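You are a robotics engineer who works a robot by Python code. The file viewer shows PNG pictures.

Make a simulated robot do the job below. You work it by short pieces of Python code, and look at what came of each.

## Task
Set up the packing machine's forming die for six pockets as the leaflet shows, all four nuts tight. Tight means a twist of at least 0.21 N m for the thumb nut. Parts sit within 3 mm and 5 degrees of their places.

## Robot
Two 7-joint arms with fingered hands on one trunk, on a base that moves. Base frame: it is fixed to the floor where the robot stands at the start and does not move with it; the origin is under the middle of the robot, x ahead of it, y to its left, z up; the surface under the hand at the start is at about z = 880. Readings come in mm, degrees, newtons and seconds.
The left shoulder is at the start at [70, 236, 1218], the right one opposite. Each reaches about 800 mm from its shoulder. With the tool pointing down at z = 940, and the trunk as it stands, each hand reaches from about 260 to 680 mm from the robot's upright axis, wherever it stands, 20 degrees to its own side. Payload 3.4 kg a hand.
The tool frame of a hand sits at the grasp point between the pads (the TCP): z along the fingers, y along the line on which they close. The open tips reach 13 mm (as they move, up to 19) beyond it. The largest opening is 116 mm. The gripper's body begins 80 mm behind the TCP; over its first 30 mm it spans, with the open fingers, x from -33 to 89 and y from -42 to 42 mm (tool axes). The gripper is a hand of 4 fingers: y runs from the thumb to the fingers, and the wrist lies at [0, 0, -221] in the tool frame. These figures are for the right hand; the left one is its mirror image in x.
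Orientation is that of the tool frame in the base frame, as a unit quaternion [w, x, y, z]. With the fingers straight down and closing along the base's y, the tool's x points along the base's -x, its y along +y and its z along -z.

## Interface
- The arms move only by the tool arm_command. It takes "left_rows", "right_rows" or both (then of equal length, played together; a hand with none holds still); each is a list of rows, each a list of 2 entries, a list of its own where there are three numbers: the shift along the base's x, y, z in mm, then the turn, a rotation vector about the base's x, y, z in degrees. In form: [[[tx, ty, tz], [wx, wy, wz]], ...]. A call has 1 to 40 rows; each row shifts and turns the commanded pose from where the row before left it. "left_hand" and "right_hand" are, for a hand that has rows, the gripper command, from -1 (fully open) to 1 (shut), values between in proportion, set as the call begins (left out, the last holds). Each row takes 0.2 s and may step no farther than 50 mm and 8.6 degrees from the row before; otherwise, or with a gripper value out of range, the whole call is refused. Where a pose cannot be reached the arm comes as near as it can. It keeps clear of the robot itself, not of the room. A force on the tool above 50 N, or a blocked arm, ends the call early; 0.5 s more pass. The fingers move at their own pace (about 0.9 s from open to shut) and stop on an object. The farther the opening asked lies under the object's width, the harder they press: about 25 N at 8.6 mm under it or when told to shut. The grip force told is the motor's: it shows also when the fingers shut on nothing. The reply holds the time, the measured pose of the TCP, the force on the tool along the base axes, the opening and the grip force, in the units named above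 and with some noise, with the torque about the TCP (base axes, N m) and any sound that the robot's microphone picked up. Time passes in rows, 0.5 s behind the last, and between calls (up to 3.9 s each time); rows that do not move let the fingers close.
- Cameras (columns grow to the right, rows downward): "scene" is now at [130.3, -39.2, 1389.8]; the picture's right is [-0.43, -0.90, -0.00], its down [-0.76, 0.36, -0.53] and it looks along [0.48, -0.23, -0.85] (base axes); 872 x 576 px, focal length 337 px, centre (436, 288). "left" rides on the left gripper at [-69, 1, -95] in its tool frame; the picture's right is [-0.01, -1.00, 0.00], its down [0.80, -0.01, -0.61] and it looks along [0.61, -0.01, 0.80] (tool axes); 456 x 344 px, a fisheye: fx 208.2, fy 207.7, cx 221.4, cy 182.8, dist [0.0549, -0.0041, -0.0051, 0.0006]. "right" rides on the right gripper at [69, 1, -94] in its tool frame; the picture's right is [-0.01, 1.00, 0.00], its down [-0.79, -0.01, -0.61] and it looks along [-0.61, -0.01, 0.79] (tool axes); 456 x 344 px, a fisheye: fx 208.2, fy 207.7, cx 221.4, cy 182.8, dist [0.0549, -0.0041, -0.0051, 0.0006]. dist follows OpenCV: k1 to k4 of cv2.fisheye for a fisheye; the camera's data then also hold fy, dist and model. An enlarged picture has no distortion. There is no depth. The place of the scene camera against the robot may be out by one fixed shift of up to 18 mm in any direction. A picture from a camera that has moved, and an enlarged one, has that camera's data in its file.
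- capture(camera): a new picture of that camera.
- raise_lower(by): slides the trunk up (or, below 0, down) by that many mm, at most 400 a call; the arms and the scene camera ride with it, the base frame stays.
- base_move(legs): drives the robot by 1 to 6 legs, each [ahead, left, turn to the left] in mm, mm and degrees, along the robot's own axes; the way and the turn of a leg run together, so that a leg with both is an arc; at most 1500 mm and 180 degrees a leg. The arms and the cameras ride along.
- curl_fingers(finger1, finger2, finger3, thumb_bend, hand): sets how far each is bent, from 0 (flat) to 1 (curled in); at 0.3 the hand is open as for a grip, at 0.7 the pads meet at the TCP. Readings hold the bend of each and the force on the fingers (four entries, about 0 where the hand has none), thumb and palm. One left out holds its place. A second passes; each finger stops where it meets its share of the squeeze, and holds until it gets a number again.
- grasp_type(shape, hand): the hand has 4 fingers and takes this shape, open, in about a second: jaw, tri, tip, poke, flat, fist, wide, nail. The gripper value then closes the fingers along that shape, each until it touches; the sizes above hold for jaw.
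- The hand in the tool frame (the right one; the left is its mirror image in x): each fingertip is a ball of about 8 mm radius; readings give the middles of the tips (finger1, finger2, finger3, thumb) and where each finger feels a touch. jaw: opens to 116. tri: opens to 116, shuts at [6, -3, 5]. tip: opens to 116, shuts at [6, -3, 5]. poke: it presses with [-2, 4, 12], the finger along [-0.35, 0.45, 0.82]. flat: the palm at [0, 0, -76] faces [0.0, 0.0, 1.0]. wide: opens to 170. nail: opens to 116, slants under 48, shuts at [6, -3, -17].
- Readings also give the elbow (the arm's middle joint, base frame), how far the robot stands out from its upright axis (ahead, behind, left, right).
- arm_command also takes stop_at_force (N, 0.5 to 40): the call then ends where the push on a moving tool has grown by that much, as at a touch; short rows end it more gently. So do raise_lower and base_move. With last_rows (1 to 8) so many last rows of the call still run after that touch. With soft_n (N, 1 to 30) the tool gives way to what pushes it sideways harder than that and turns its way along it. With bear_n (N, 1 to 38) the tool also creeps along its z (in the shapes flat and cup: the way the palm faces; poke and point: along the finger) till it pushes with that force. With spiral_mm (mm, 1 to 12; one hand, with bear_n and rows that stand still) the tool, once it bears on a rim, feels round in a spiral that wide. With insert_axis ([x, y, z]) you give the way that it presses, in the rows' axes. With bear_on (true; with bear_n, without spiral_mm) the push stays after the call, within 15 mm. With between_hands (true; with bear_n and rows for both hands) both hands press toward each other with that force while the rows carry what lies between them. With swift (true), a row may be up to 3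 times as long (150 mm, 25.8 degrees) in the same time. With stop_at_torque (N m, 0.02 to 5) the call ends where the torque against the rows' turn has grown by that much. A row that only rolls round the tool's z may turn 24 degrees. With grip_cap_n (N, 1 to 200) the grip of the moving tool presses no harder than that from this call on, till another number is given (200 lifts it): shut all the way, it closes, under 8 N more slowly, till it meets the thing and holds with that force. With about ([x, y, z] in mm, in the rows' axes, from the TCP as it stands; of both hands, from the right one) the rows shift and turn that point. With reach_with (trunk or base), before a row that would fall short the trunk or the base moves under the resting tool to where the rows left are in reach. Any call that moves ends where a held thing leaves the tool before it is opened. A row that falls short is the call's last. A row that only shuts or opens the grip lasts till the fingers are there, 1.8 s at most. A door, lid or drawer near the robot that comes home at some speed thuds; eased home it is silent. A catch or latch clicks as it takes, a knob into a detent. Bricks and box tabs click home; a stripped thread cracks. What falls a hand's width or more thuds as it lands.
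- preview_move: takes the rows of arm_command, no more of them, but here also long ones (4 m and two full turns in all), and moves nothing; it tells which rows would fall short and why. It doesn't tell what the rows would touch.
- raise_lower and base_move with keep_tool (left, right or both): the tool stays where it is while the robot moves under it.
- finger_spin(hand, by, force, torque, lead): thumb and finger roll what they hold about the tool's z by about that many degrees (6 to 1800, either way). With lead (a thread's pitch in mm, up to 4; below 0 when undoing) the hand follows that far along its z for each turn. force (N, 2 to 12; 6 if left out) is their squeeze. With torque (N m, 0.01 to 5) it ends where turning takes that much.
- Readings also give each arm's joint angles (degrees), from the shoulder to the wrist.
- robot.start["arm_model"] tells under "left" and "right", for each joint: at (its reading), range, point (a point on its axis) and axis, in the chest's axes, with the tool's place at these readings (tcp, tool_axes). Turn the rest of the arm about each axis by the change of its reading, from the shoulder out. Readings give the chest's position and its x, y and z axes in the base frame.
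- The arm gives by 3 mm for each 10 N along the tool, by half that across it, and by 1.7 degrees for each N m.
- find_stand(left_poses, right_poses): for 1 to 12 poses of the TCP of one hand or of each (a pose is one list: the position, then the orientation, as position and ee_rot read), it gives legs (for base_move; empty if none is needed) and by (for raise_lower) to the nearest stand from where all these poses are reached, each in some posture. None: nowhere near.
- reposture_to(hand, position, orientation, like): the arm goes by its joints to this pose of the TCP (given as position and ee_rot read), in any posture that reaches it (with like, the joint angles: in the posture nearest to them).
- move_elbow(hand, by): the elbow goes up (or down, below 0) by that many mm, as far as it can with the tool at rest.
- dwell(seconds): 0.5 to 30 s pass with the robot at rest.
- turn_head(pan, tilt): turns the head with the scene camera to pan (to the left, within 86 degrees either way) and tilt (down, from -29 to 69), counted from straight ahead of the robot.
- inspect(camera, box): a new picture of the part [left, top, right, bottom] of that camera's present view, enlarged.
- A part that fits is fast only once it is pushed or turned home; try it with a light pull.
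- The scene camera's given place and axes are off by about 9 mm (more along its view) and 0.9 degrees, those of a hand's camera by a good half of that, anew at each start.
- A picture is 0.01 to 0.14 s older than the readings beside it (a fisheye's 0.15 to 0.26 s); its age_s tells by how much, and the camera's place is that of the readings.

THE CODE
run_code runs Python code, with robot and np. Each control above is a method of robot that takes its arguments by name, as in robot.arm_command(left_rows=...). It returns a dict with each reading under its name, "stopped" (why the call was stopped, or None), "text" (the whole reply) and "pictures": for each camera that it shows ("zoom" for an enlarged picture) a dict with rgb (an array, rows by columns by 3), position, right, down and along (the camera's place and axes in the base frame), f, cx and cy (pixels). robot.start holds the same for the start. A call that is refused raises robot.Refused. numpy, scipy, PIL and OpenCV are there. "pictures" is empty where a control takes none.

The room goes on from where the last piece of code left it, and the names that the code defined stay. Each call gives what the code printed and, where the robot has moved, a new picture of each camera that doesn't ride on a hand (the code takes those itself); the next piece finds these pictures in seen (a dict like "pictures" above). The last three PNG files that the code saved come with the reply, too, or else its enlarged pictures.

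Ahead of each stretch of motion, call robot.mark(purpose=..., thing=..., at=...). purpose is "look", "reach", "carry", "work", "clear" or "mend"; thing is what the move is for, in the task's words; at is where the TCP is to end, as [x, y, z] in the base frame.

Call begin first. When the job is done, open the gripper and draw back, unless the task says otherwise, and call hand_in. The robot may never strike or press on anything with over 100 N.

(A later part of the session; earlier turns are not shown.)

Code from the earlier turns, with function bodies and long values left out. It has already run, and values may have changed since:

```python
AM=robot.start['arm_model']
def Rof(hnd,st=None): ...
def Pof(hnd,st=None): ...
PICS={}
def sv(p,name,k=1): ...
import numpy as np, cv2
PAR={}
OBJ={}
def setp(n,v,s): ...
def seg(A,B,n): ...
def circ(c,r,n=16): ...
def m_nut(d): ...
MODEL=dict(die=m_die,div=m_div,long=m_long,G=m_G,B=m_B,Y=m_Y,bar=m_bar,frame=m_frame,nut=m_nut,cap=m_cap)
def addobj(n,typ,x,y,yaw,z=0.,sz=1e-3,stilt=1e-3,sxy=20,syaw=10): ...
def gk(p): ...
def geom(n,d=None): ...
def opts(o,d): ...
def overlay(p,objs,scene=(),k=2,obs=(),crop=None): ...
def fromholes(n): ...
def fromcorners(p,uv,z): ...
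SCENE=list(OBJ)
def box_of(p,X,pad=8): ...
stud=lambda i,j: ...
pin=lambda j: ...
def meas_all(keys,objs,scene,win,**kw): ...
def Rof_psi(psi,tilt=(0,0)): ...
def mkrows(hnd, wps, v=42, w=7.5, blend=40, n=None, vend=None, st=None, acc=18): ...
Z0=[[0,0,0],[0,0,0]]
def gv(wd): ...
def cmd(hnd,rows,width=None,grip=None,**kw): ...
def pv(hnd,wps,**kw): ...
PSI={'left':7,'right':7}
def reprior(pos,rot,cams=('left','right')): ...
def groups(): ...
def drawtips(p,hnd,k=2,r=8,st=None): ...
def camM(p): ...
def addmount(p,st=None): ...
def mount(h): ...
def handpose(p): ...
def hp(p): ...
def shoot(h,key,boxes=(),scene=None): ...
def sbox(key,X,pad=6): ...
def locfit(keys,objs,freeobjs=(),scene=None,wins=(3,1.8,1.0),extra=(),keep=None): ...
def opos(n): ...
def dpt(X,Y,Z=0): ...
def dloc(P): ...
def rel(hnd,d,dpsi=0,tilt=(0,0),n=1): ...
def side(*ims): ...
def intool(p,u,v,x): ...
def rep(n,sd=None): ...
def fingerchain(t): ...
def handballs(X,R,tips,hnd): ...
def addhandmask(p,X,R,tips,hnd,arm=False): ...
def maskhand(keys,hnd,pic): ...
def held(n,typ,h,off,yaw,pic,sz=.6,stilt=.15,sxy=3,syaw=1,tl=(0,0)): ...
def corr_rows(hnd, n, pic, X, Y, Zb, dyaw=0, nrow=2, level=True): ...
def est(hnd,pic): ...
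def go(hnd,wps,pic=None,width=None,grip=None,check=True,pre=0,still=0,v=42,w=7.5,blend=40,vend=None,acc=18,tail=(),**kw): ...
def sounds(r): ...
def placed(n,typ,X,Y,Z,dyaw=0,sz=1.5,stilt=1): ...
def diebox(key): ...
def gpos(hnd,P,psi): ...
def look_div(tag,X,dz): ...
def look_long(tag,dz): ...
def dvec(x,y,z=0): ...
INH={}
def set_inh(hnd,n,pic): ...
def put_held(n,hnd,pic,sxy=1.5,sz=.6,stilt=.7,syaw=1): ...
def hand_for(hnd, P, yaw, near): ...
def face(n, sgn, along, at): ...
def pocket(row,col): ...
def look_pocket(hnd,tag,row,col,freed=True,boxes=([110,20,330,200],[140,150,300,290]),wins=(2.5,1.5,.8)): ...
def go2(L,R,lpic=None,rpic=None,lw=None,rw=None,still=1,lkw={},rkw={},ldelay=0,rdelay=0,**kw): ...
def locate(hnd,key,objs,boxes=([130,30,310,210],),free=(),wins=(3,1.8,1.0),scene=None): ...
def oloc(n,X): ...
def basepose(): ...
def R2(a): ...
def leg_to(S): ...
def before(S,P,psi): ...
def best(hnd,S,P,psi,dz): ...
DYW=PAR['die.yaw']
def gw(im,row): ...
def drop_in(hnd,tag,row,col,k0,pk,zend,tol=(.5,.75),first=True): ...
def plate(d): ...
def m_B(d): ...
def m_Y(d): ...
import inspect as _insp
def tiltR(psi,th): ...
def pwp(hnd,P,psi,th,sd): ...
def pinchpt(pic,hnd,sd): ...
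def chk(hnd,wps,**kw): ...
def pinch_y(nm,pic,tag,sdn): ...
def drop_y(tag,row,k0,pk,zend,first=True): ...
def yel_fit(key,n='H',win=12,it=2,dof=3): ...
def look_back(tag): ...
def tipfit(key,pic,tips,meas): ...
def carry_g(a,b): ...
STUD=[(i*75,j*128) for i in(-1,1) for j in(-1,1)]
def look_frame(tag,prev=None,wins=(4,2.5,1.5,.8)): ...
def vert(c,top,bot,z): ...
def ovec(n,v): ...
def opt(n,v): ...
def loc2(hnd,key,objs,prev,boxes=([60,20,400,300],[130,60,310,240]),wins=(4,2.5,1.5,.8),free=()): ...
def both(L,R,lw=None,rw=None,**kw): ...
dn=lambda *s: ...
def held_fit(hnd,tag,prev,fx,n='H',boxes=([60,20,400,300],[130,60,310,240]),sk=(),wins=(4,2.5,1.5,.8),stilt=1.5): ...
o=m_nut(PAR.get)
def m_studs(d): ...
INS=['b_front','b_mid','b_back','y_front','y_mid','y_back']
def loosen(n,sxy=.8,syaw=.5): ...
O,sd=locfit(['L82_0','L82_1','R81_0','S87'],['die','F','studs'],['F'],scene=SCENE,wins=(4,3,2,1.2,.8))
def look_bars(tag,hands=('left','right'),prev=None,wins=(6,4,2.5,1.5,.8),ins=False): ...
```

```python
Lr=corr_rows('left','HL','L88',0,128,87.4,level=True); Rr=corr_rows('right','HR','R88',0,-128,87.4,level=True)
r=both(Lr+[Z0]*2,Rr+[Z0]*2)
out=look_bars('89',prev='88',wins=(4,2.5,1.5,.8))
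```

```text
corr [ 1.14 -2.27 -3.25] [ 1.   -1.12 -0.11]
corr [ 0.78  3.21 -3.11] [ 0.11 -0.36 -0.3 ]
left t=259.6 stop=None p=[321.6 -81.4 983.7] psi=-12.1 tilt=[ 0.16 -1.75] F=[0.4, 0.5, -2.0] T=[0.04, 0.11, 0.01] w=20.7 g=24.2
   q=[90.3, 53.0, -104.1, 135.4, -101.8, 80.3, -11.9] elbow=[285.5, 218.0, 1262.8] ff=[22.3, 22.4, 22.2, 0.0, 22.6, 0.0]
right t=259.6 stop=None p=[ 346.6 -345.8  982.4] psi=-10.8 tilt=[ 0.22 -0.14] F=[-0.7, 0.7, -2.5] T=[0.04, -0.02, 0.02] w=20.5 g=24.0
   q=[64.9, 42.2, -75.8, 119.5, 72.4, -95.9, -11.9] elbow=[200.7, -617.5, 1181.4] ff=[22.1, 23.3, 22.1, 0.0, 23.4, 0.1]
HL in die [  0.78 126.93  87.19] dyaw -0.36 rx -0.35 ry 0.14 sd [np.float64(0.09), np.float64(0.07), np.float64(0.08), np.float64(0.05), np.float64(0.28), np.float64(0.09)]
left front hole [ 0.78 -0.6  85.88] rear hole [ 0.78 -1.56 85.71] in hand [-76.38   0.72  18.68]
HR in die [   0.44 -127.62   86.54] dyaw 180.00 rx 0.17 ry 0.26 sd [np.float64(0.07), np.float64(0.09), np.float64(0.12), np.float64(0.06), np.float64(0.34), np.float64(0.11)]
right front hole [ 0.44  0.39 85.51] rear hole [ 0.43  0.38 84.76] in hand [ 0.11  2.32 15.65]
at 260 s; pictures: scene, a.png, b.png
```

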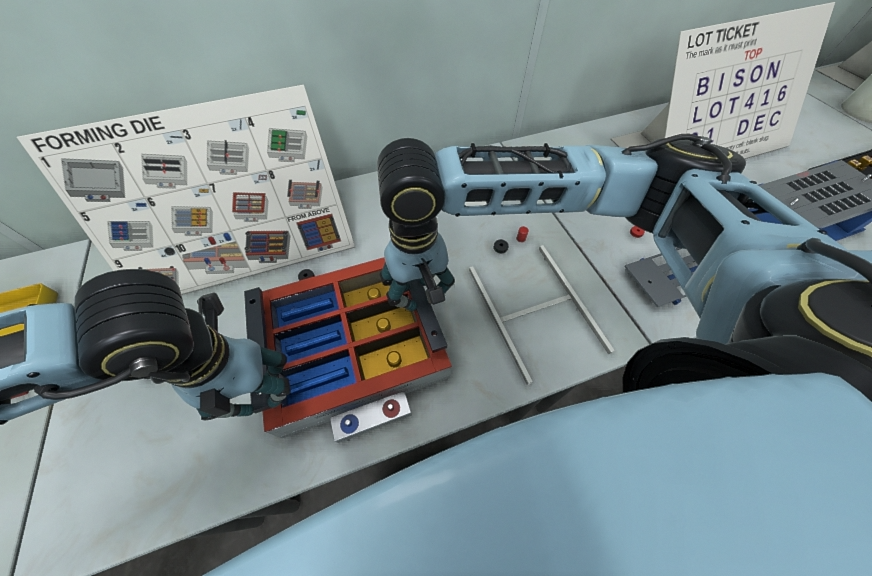

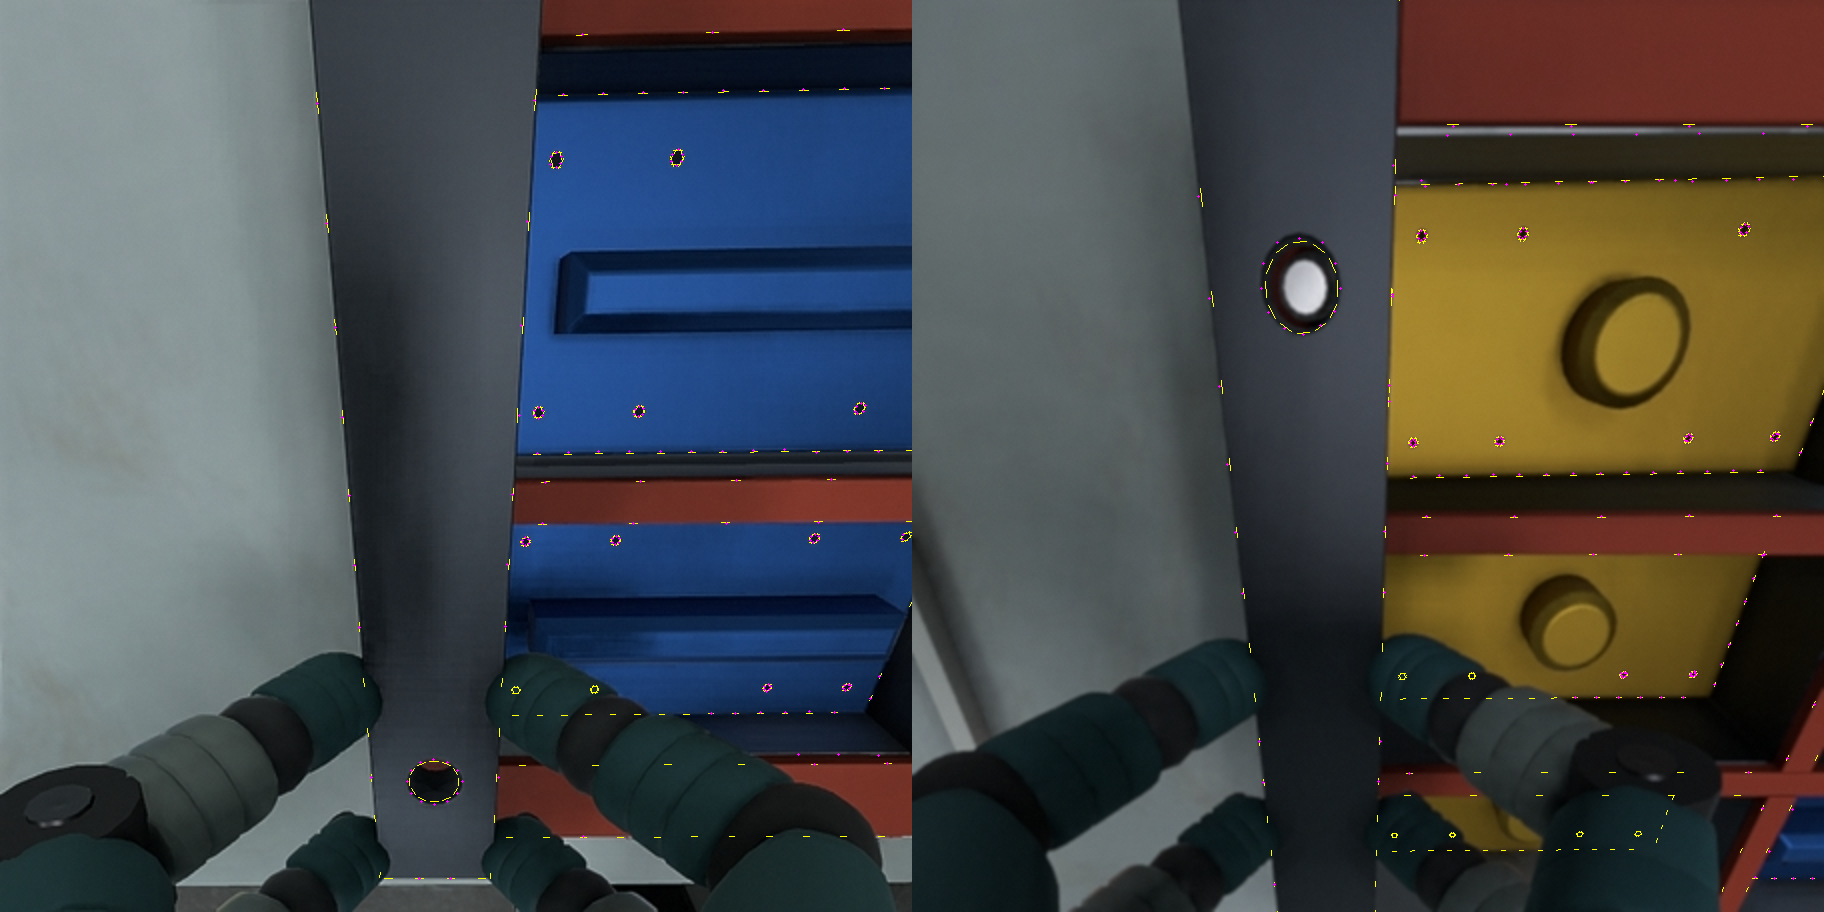

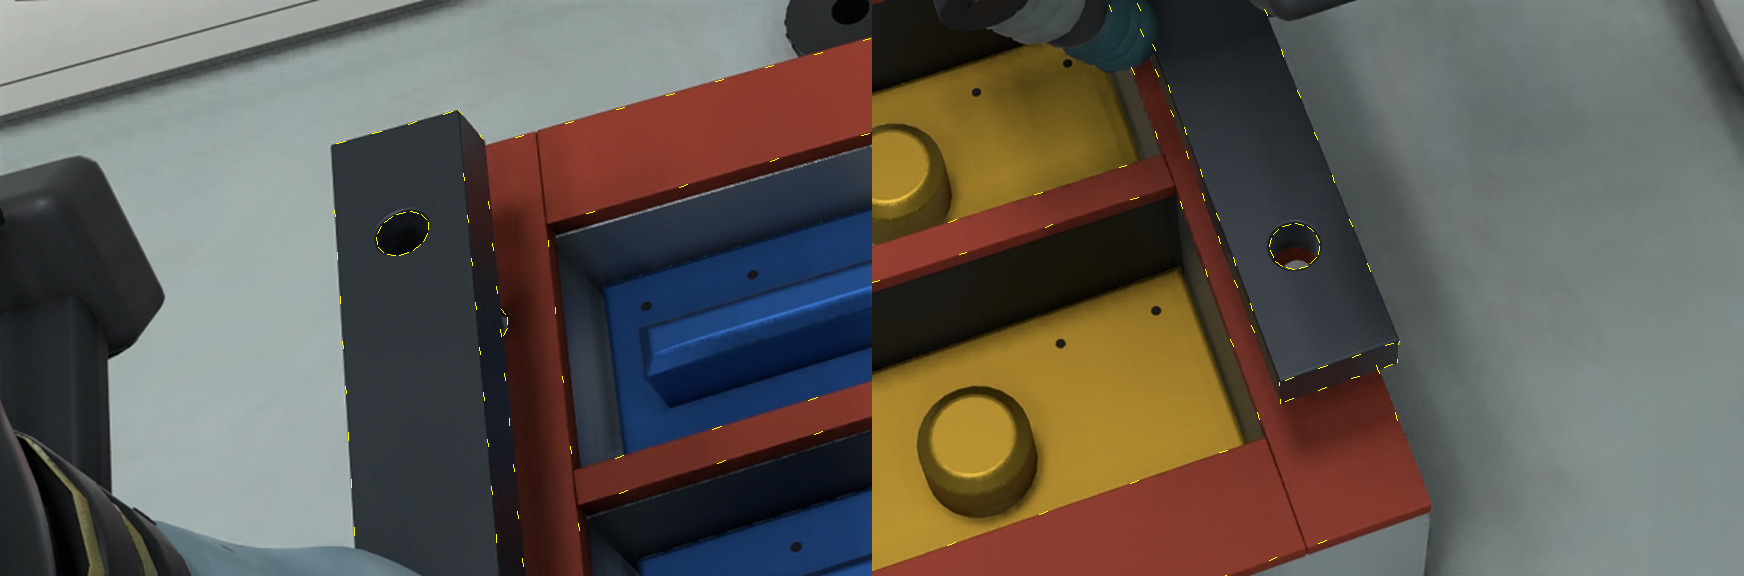

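```python
st=[1,1.2,1.6,2.2,3,4,4,3,2,1.2,.7]; print(sum(st))
r=both(rel('left',dvec(-.6,.5,0),.28),rel('right',dvec(-.3,-.15,0))+dn(*st),stop_at_force=4)
out=look_bars('90',prev='89',wins=(4,2.5,1.5,.8))
```

```text
23.9
left t=262.2 stop=None p=[320.4 -81.9 983.9] psi=-11.7 tilt=[ 0.75 -1.69] F=[0.1, 0.3, -1.0] T=[0.01, 0.08, -0.01] w=20.7 g=24.3
   q=[90.3, 52.7, -104.1, 135.4, -101.8, 80.8, -11.0] elbow=[282.9, 213.7, 1261.4] ff=[22.4, 22.4, 22.2, 0.0, 22.6, 0.1]
right t=262.2 stop=None p=[ 346.8 -349.2  958.9] psi=-10.8 tilt=[ 0.09 -0.24] F=[0.9, 0.5, -0.5] T=[-0.02, 0.06, 0.01] w=19.9 g=24.6
   q=[62.7, 42.2, -77.6, 118.5, 69.2, -93.4, -12.7] elbow=[196.5, -615.1, 1172.5] ff=[22.0, 22.3, 22.9, 0.0, 21.5, 0.1]
HL in die [ -0.25 127.95  86.98] dyaw 0.08 rx -0.10 ry 0.16 sd [np.float64(0.09), np.float64(0.07), np.float64(0.08), np.float64(0.05), np.float64(0.29), np.float64(0.1)]
left front hole [-0.26 -0.16 85.76] rear hole [-0.26  0.06 85.4 ] in hand [-76.41   0.67  18.68]
HR in die [   0.07 -128.26   63.59] dyaw 179.92 rx 0.20 ry -0.29 sd [np.float64(0.06), np.float64(0.09), np.float64(0.12), np.float64(0.06), np.float64(0.33), np.float64(0.11)]
right front hole [ 0.08 -0.15 61.86] rear hole [ 0.08 -0.36 62.51] in hand [ 0.39  2.09 15.82]
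at 262 s; pictures: scene, a.png, b.png
```

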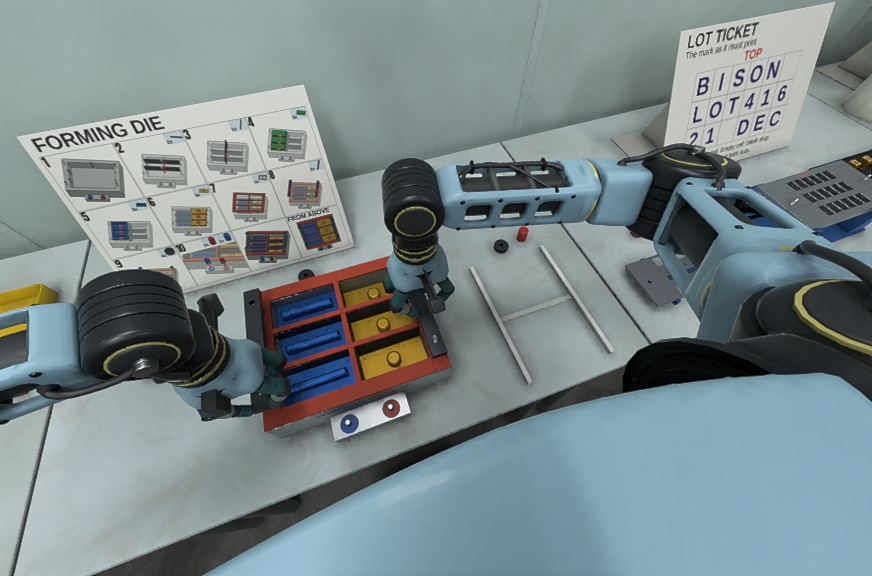

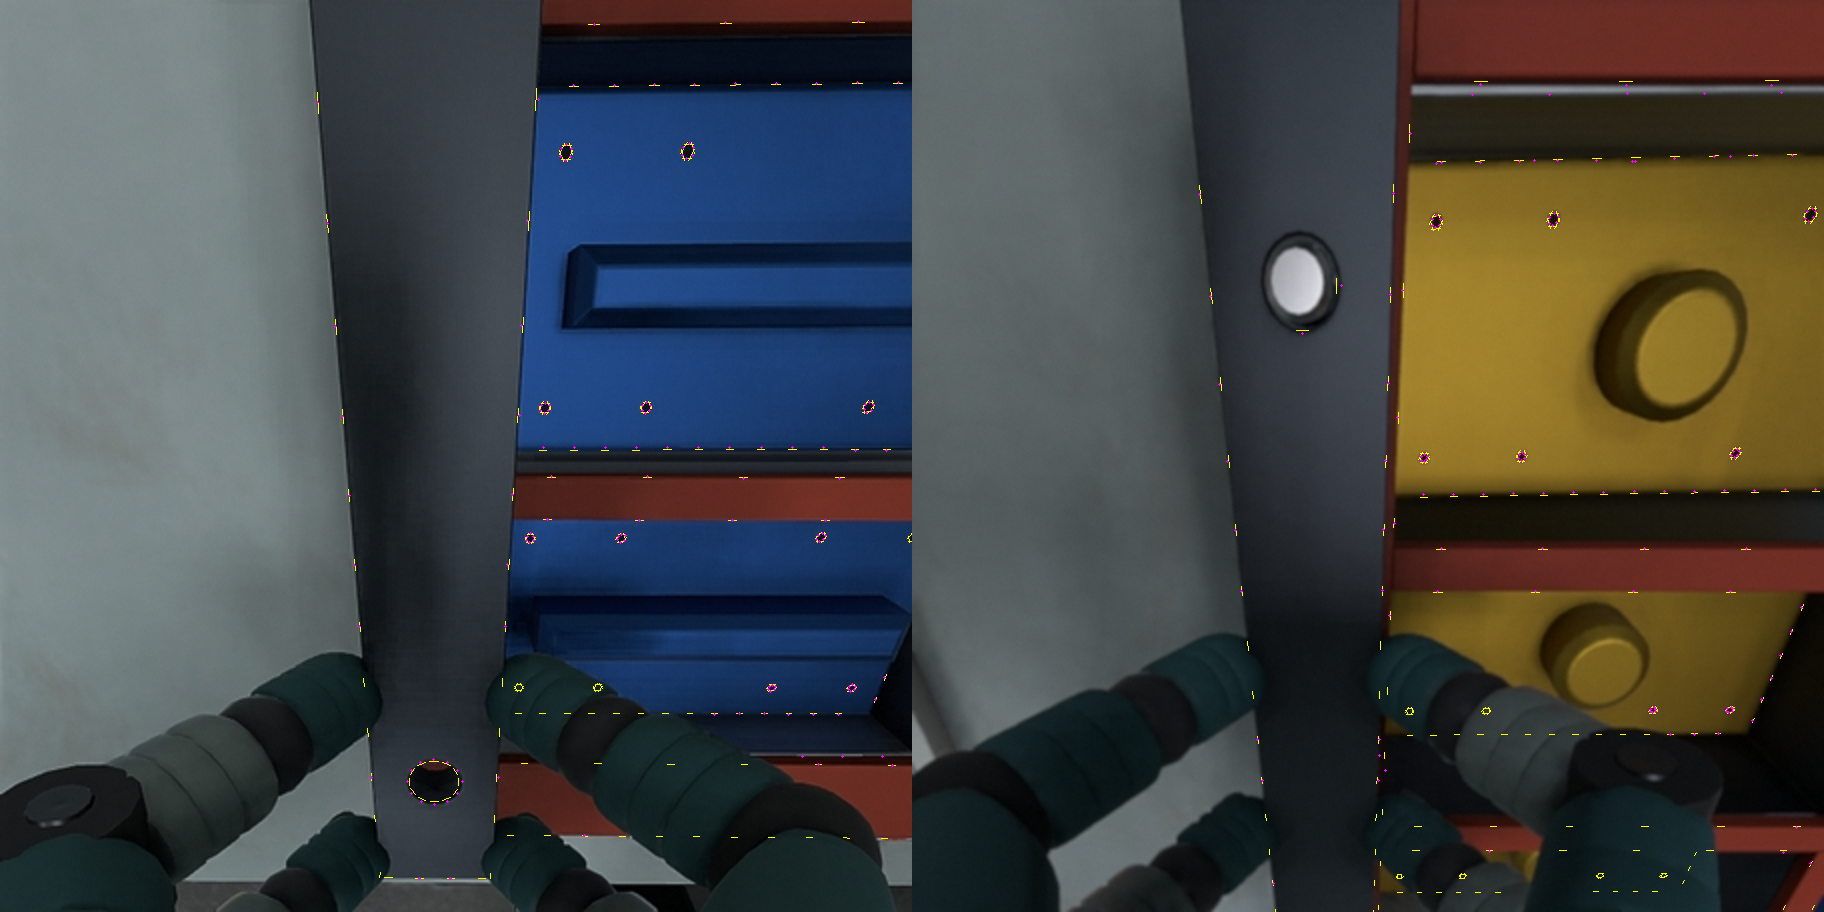

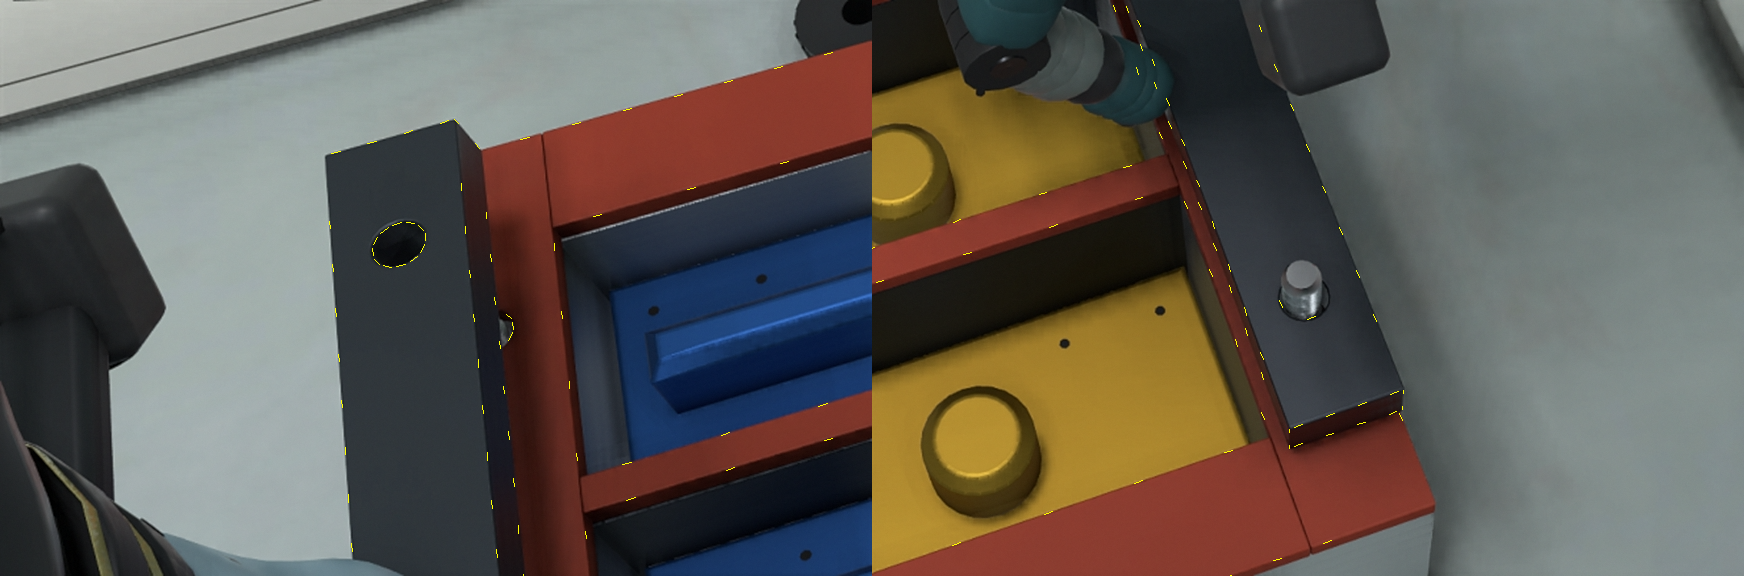

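```python
st=[1,1.2,1.6,2.2,3,4,4,3,2,1.2,.7]
r=both(dn(*st),[Z0],rw=40,stop_at_force=3)
placed('barR','bar',0,-128,62.6,sz=1,stilt=.5)
out=look_bars('91',hands=('left',),prev='90',wins=(4,2.5,1.5,.8))
```

```text
left t=265.0 stop=None p=[322.2 -81.  960. ] psi=-11.6 tilt=[ 0.5  -1.89] F=[-0.2, -0.1, -1.9] T=[0.03, 0.12, 0.0] w=20.4 g=24.4
   q=[87.4, 52.2, -106.3, 134.1, -106.3, 78.5, -10.8] elbow=[285.2, 212.9, 1251.3] ff=[21.6, 22.2, 22.7, 0.1, 21.0, 0.0]
right t=265.0 stop=None p=[ 346.3 -347.6  957.9] psi=-10.8 tilt=[ 0.09 -0.24] F=[-0.3, -0.4, 0.0] T=[-0.01, 0.01, -0.01] w=41.4 g=0.1
   q=[62.6, 42.1, -77.7, 118.3, 69.1, -93.3, -12.7] elbow=[198.0, -613.6, 1167.3] ff=[0.0, 0.1, 0.0, 0.0, 0.1, 0.0]
HL in die [ -0.12 128.17  62.87] dyaw -0.27 rx -0.38 ry 0.13 sd [np.float64(0.1), np.float64(0.08), np.float64(0.11), np.float64(0.05), np.float64(0.36), np.float64(0.11)]
left front hole [-0.12  0.51 61.54] rear hole [-0.12 -0.19 61.4 ] in hand [-76.24   0.26  19.01]
at 265 s; pictures: scene, a.png, b.png
```

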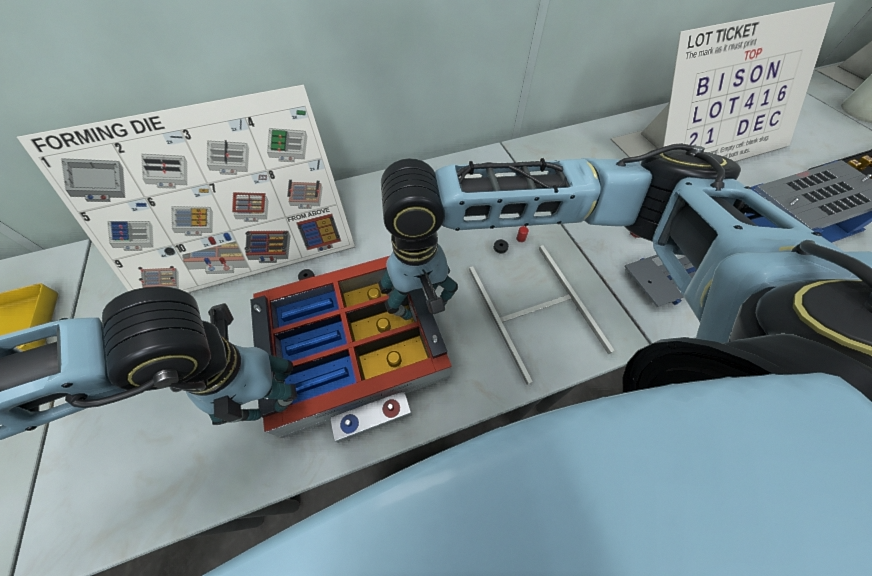

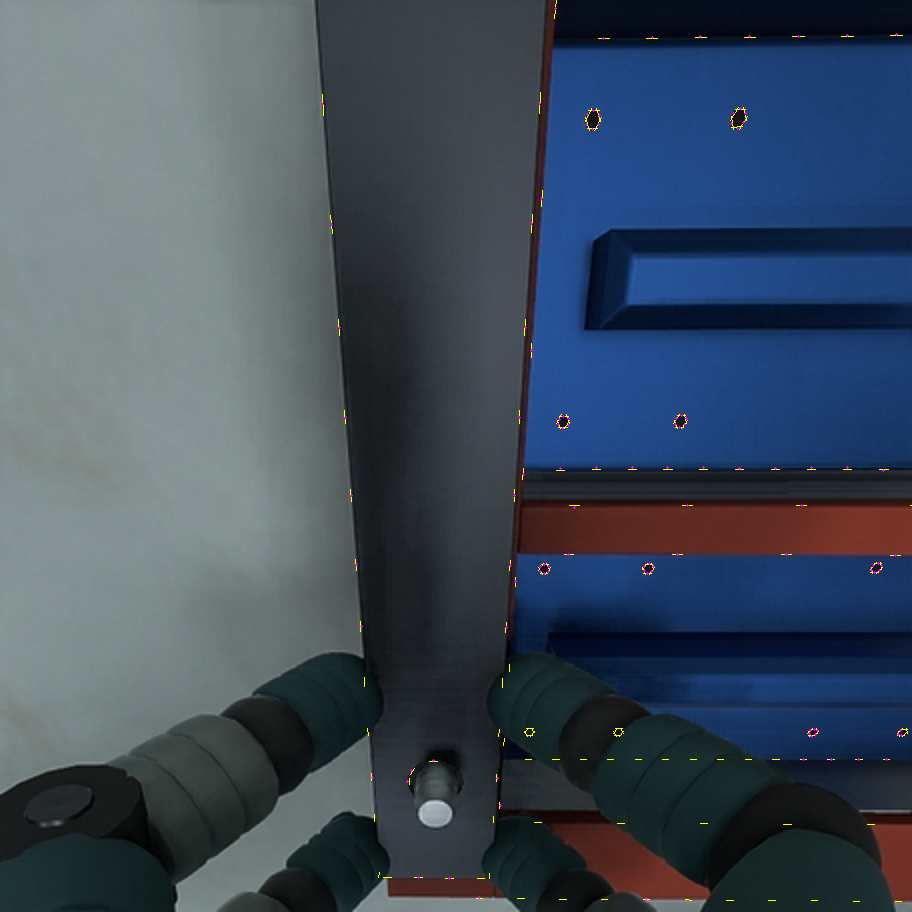

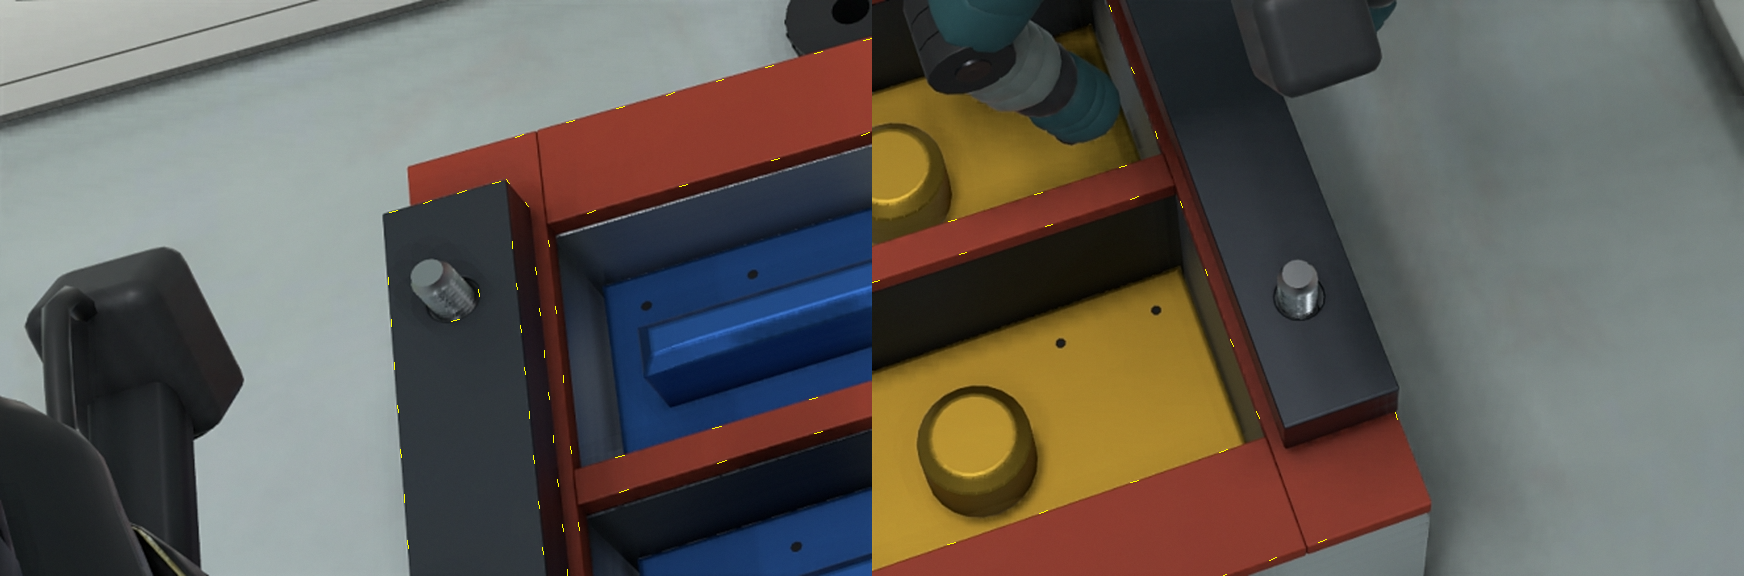

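```python
print(AM['left']['_r'],AM['right']['_r'])
for n in ('nutL','nutR','nutB','nutBR','capR','capB'): print(n,opos(n),dloc(opos(n)))
def chkj(hnd,wps):
    rows=[]; P=Pof(hnd); ps=PSI[hnd]; R=Rof(hnd)
    for w in wps:
        n=int(max(1,np.ceil(abs(w[3]-ps)/60))); 
        for i in range(n): rows.append([((np.array(w[:3])-P)/n).tolist(),[0,0,(w[3]-ps)/n]])
        P=np.array(w[:3]); ps=w[3]
    t=robot.preview_move(**{hnd+'_rows':rows})['text']; print(len(rows),t.split('\n')[0][:300])
for a,b in ((150,-150),(160,-160)):
    chkj('left',[(*dpt(-75,128,115),PSI['left']),(*dpt(66,339,60),a),(*dpt(66,339,17),a),(*dpt(-75,128,115),a),(*dpt(-75,128,95),a),(*dpt(-75,128,95),b)])
for a,b in ((135,-185),(150,-200)):
    chkj('right',[(*dpt(0,-128,115),PSI['right']),(*dpt(104,-342,60),79),(*dpt(104,-342,17),79),(*dpt(-75,-128,115),a),(*dpt(-75,-128,95),a),(*dpt(-75,-128,95),b)])
```

```text
[[ -66.  170.]
 [ -23.  147.]
 [-147.  147.]
 [   2.  144.]
 [-164.  164.]
 [-115.  115.]
 [-172.  172.]] [[ -66.  170.]
 [ -23.  147.]
 [-147.  147.]
 [   2.  144.]
 [-164.  164.]
 [-115.  115.]
 [-172.  172.]]
nutL [504.04  96.31 878.42] [ 66.95 338.6    0.  ]
nutR [ 406.65 -576.95  878.42] [ 103.89 -340.67    0.  ]
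nutB [ 547.27 -198.6   878.42] [167.34  57.94   0.  ]
nutBR [ 610.01 -480.13  878.42] [ 284.23 -205.74    0.  ]
capR [ 405.85 -631.84  878.42] [ 113.9  -394.65    0.  ]
capB [ 695.04 -551.28  878.42] [ 381.59 -258.78    0.  ]
12 every row is in reach
13 every row is in reach
12 every row is in reach
13 right hand would fall short: row 13 (row 13: joint 6, 7 at its end (1 is at the shoulder); short by 2.0 mm and 6.0 degrees; another posture of the arm reaches the last pose; with reach_with the robot looks for a place from which the rows are in reach)
at 265 s; pictures: scene
```

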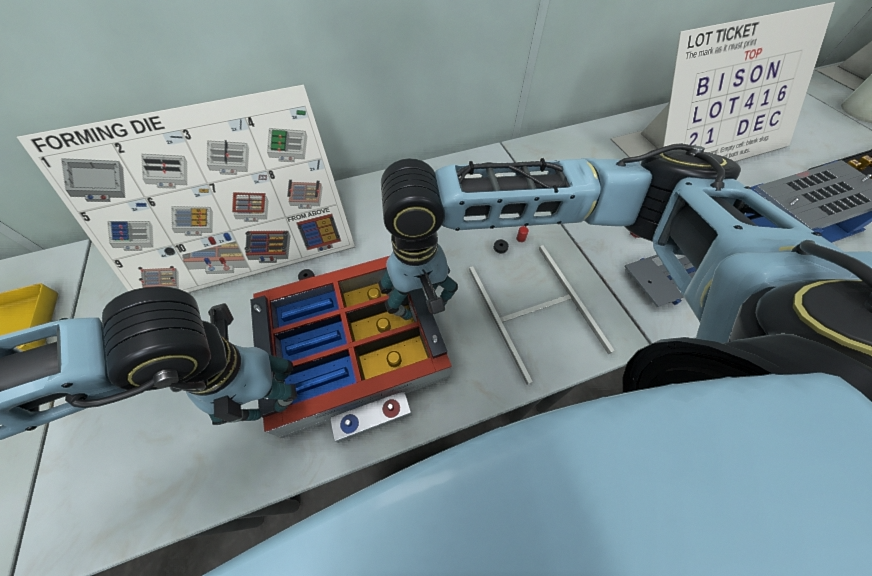

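```python
robot.mark(purpose='clear',thing='black bars',at=[float(v) for v in Pof('left')+[0,0,35]])
r=cmd('left',[Z0]*2,width=40)
placed('barL','bar',0,128,62.6,sz=1,stilt=.5)
r=both(dn(-7,-14,-12),dn(-7,-14,-12))
robot.mark(purpose='reach',thing='thumb nuts',at=[float(v) for v in opos('nutL')+[0,0,17]])
PL=opos('nutL'); PRn=opos('nutR'); psL=150.; psR=DYW+90
Lw=[(*dpt(-10,235,112),65,0,0),(*gpos('left',PL+[0,0,75],psL-12),psL-12,0,0),(*gpos('left',PL+[0,0,40],psL),psL,0,0)]
Rw=[(*dpt(50,-235,112),25,0,0),(*gpos('right',PRn+[0,0,82],psR),psR,0,0),(*gpos('right',PRn+[0,0,50],psR),psR,0,0)]
go2(Lw,Rw,still=2,lkw=dict(blend=25,w=8.3),rkw=dict(blend=20),lw=28,rw=28)
h=loc2('left','L92',['nutL'],None,boxes=([150,60,290,200],[60,20,400,300]),wins=(8,5,3,1.5,.8)); print(h,h[:3]-PL)
h=loc2('right','R92',['nutR','capR'],None,boxes=([150,60,290,200],[60,20,400,300]),wins=(8,5,3,1.5,.8)); print(h,h[:3]-PRn)
side(overlay(PICS['L92_0'],['nutL'],SCENE),overlay(PICS['R92_0'],['nutR','capR'],SCENE)).save('a.png')
sbox('S92',[dpt(i*125,j*145,z) for i in(-1,1) for j in(-1,1) for z in (57,95)]); sv(PICS['S92'],'b.png')
```

```text
left t=266.2 stop=None p=[321.5 -80.4 958.1] psi=-11.6 tilt=[ 0.5  -1.89] F=[-0.1, 0.1, 0.1] T=[-0.01, 0.05, -0.01] w=40.6 g=0.1
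   q=[87.4, 52.2, -106.2, 134.1, -106.2, 78.5, -10.8] elbow=[285.2, 212.9, 1251.3] ff=[0.0, 0.0, 0.0, 0.0, 0.0, 0.0]
left t=267.4 stop=None p=[320.6 -81.  992.1] psi=-11.6 tilt=[ 0.5  -1.89] F=[0.7, 0.3, -0.3] T=[-0.03, 0.01, -0.04] w=40.6 g=0.0
   q=[90.9, 53.5, -102.5, 136.2, -100.2, 81.9, -11.3] elbow=[281.5, 216.0, 1263.8] ff=[0.0, 0.1, 0.0, 0.1, 0.0, 0.1]
right t=267.4 stop=None p=[ 347.4 -348.9  992.9] psi=-10.8 tilt=[ 0.21 -0.25] F=[0.0, 0.4, -1.0] T=[-0.01, 0.01, -0.01] w=41.6 g=0.1
   q=[66.9, 42.4, -75.9, 120.0, 74.2, -96.4, -11.5] elbow=[201.4, -620.3, 1186.3] ff=[0.0, 0.0, 0.1, 0.0, 0.1, 0.0]
left t=272.5 stop=None p=[506.3  97.5 917.9] psi=150.0 tilt=[ 0.22 -0.06] F=[0.0, -0.2, -0.2] T=[-0.04, 0.04, 0.03] w=28.2 g=0.1
   q=[82.2, 60.9, -102.1, 89.3, -94.1, 71.0, 96.4] elbow=[255.7, 243.8, 1239.4] ff=[0.1, 0.0, 0.1, 0.0, 0.0, 0.0]
right t=272.5 stop=None p=[ 406.6 -576.1  925.1] psi=78.7 tilt=[-0.06  0.25] F=[-0.5, 0.8, -0.6] T=[-0.05, 0.0, 0.01] w=27.0 g=0.1
   q=[62.7, 63.6, -76.4, 96.0, 77.0, -80.4, -143.4] elbow=[123.2, -679.0, 1207.7] ff=[0.0, 0.0, 0.0, 0.0, 0.0, 0.1]
[506.28  96.44 917.76 150.04   0.11   0.01] [ 2.24  0.12 39.33]
[ 409.85 -576.84  925.35   78.66   -0.06    0.12] [ 3.2   0.11 46.93]
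at 273 s; pictures: scene, a.png, b.png
```

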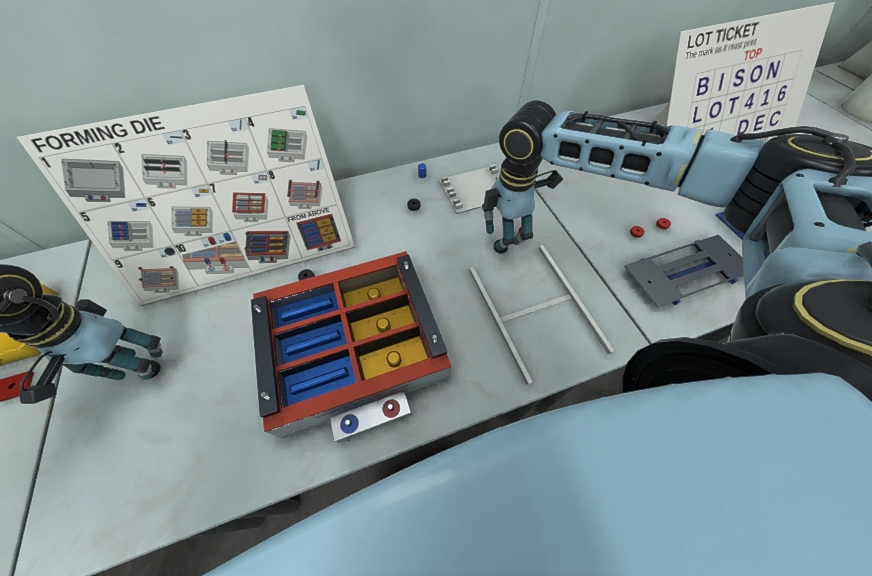

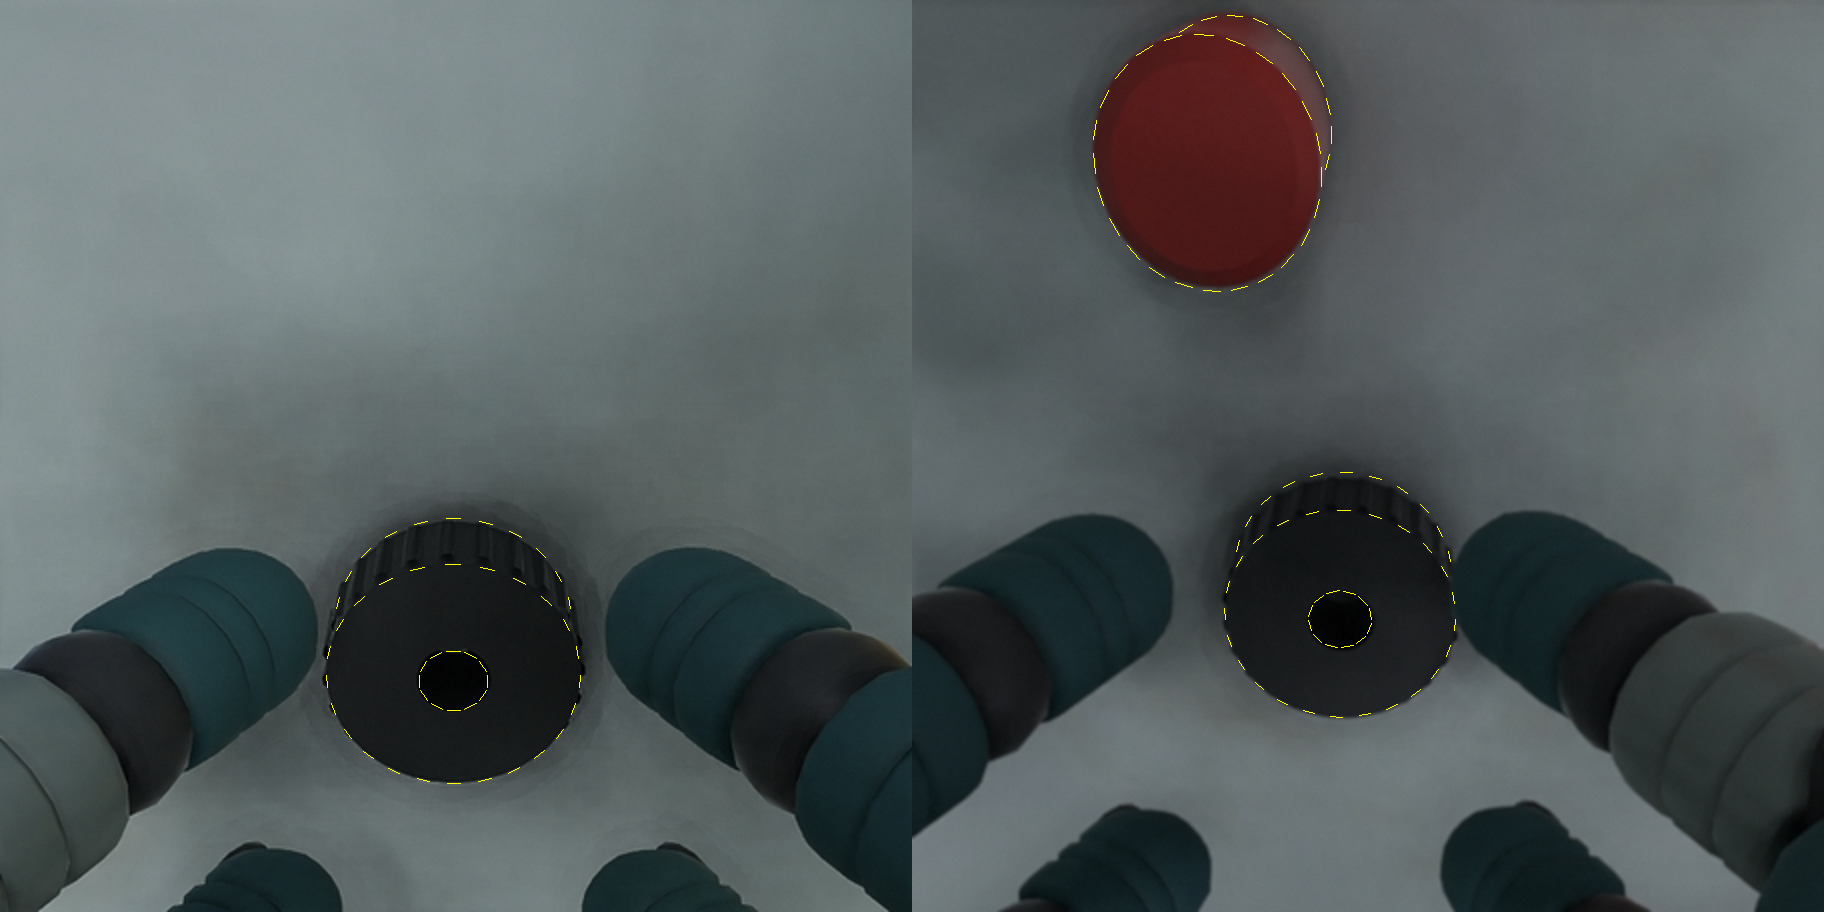

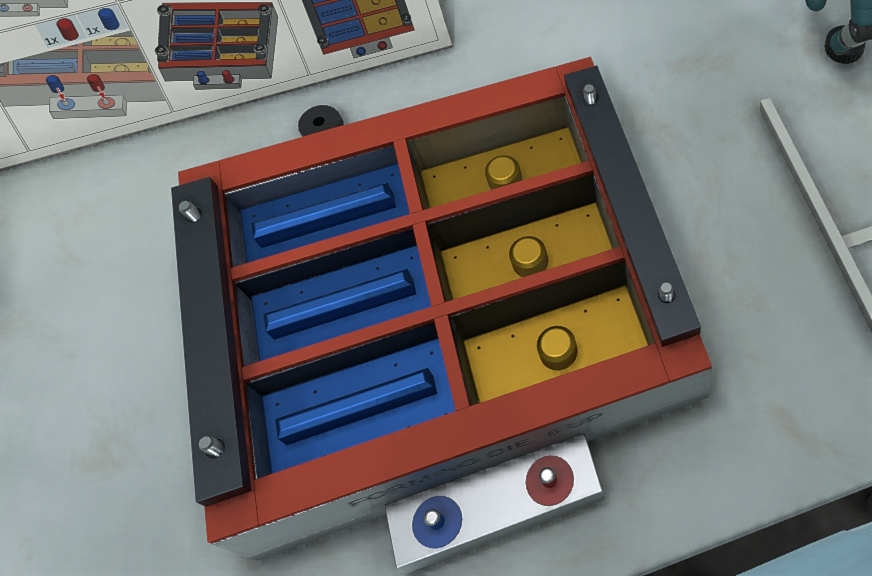

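```python
for n in ('barL','barR'): loosen(n,sxy=.7,syaw=.4); setp(n+'.z',62.6,.6)
ss=['S92']
for n,(x,y) in enumerate(STUD): sbox('S92_%d'%n,[dpt(x+i*35,y+j*35,75) for i in(-1,1) for j in(-1,1)]); ss.append('S92_%d'%n)
O,sd=locfit(ss,['die','F','barL','barR']+INS,['barL','barR'],scene=SCENE,wins=(3,2,1.2,.8)); rep('barL',sd); rep('barR',sd)
dL=gpos('left',PL+[0,0,16.9],psL)-hp(PICS['L92'])[:3]; dR=gpos('right',PRn+[0,0,16.9],psR)-hp(PICS['R92'])[:3]
def ease(d,fs=(.3,.35,.23,.12),xy=(.6,.4,0,0)): return [[[d[0]*a,d[1]*a,d[2]*f],[0,0,0]] for f,a in zip(fs,xy)]
r=both(ease(dL)+[Z0],ease(dR)+[Z0],stop_at_force=5)
NB=([150,80,290,220],[60,20,400,300])
h=loc2('left','L93',['nutL'],'L92',boxes=NB); print(h,Rof_psi(psL).inv().apply(PL-h[:3]))
h=loc2('right','R93',['nutR','capR'],'R92',boxes=NB); print(h,Rof_psi(psR).inv().apply(PRn-h[:3]))
side(overlay(PICS['L93_0'],['nutL'],SCENE),overlay(PICS['R93_0'],['nutR','capR'],SCENE)).save('a.png')
```

```text
barL in die [ -0.57 127.51  62.52] dyaw -0.06 rx -0.10 ry 0.04 sd [np.float64(0.25), np.float64(0.13), np.float64(0.43), np.float64(0.05), np.float64(0.18), np.float64(0.11)]
barR in die [  -0.13 -128.48   62.96] dyaw -0.19 rx 0.22 ry -0.01 sd [np.float64(0.22), np.float64(0.12), np.float64(0.45), np.float64(0.04), np.float64(0.18), np.float64(0.12)]
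left t=274.3 stop=None p=[502.2  97.8 896.3] psi=150.0 tilt=[ 0.22 -0.06] F=[0.2, 0.4, -0.3] T=[0.0, -0.03, 0.02] w=28.2 g=0.2
   q=[80.0, 60.2, -102.6, 88.3, -95.0, 68.6, 96.4] elbow=[258.7, 242.4, 1232.9] ff=[0.1, 0.0, 0.1, 0.1, 0.1, 0.1]
right t=274.3 stop=None p=[ 406.8 -577.6  896.5] psi=78.7 tilt=[-0.06  0.25] F=[0.3, -0.5, -1.3] T=[0.03, 0.02, -0.01] w=27.0 g=0.1
   q=[62.8, 62.4, -80.9, 93.5, 76.5, -75.8, -143.7] elbow=[128.9, -670.4, 1200.1] ff=[0.0, 0.1, 0.1, 0.1, 0.1, 0.0]
[503.5   97.6  896.77 149.88   0.32  -0.  ] [ 1.11  0.85 18.34]
[ 409.74 -577.58  895.77   78.59   -0.05    0.22] [-0.01  3.15 17.35]
at 274 s; pictures: scene, a.png
```

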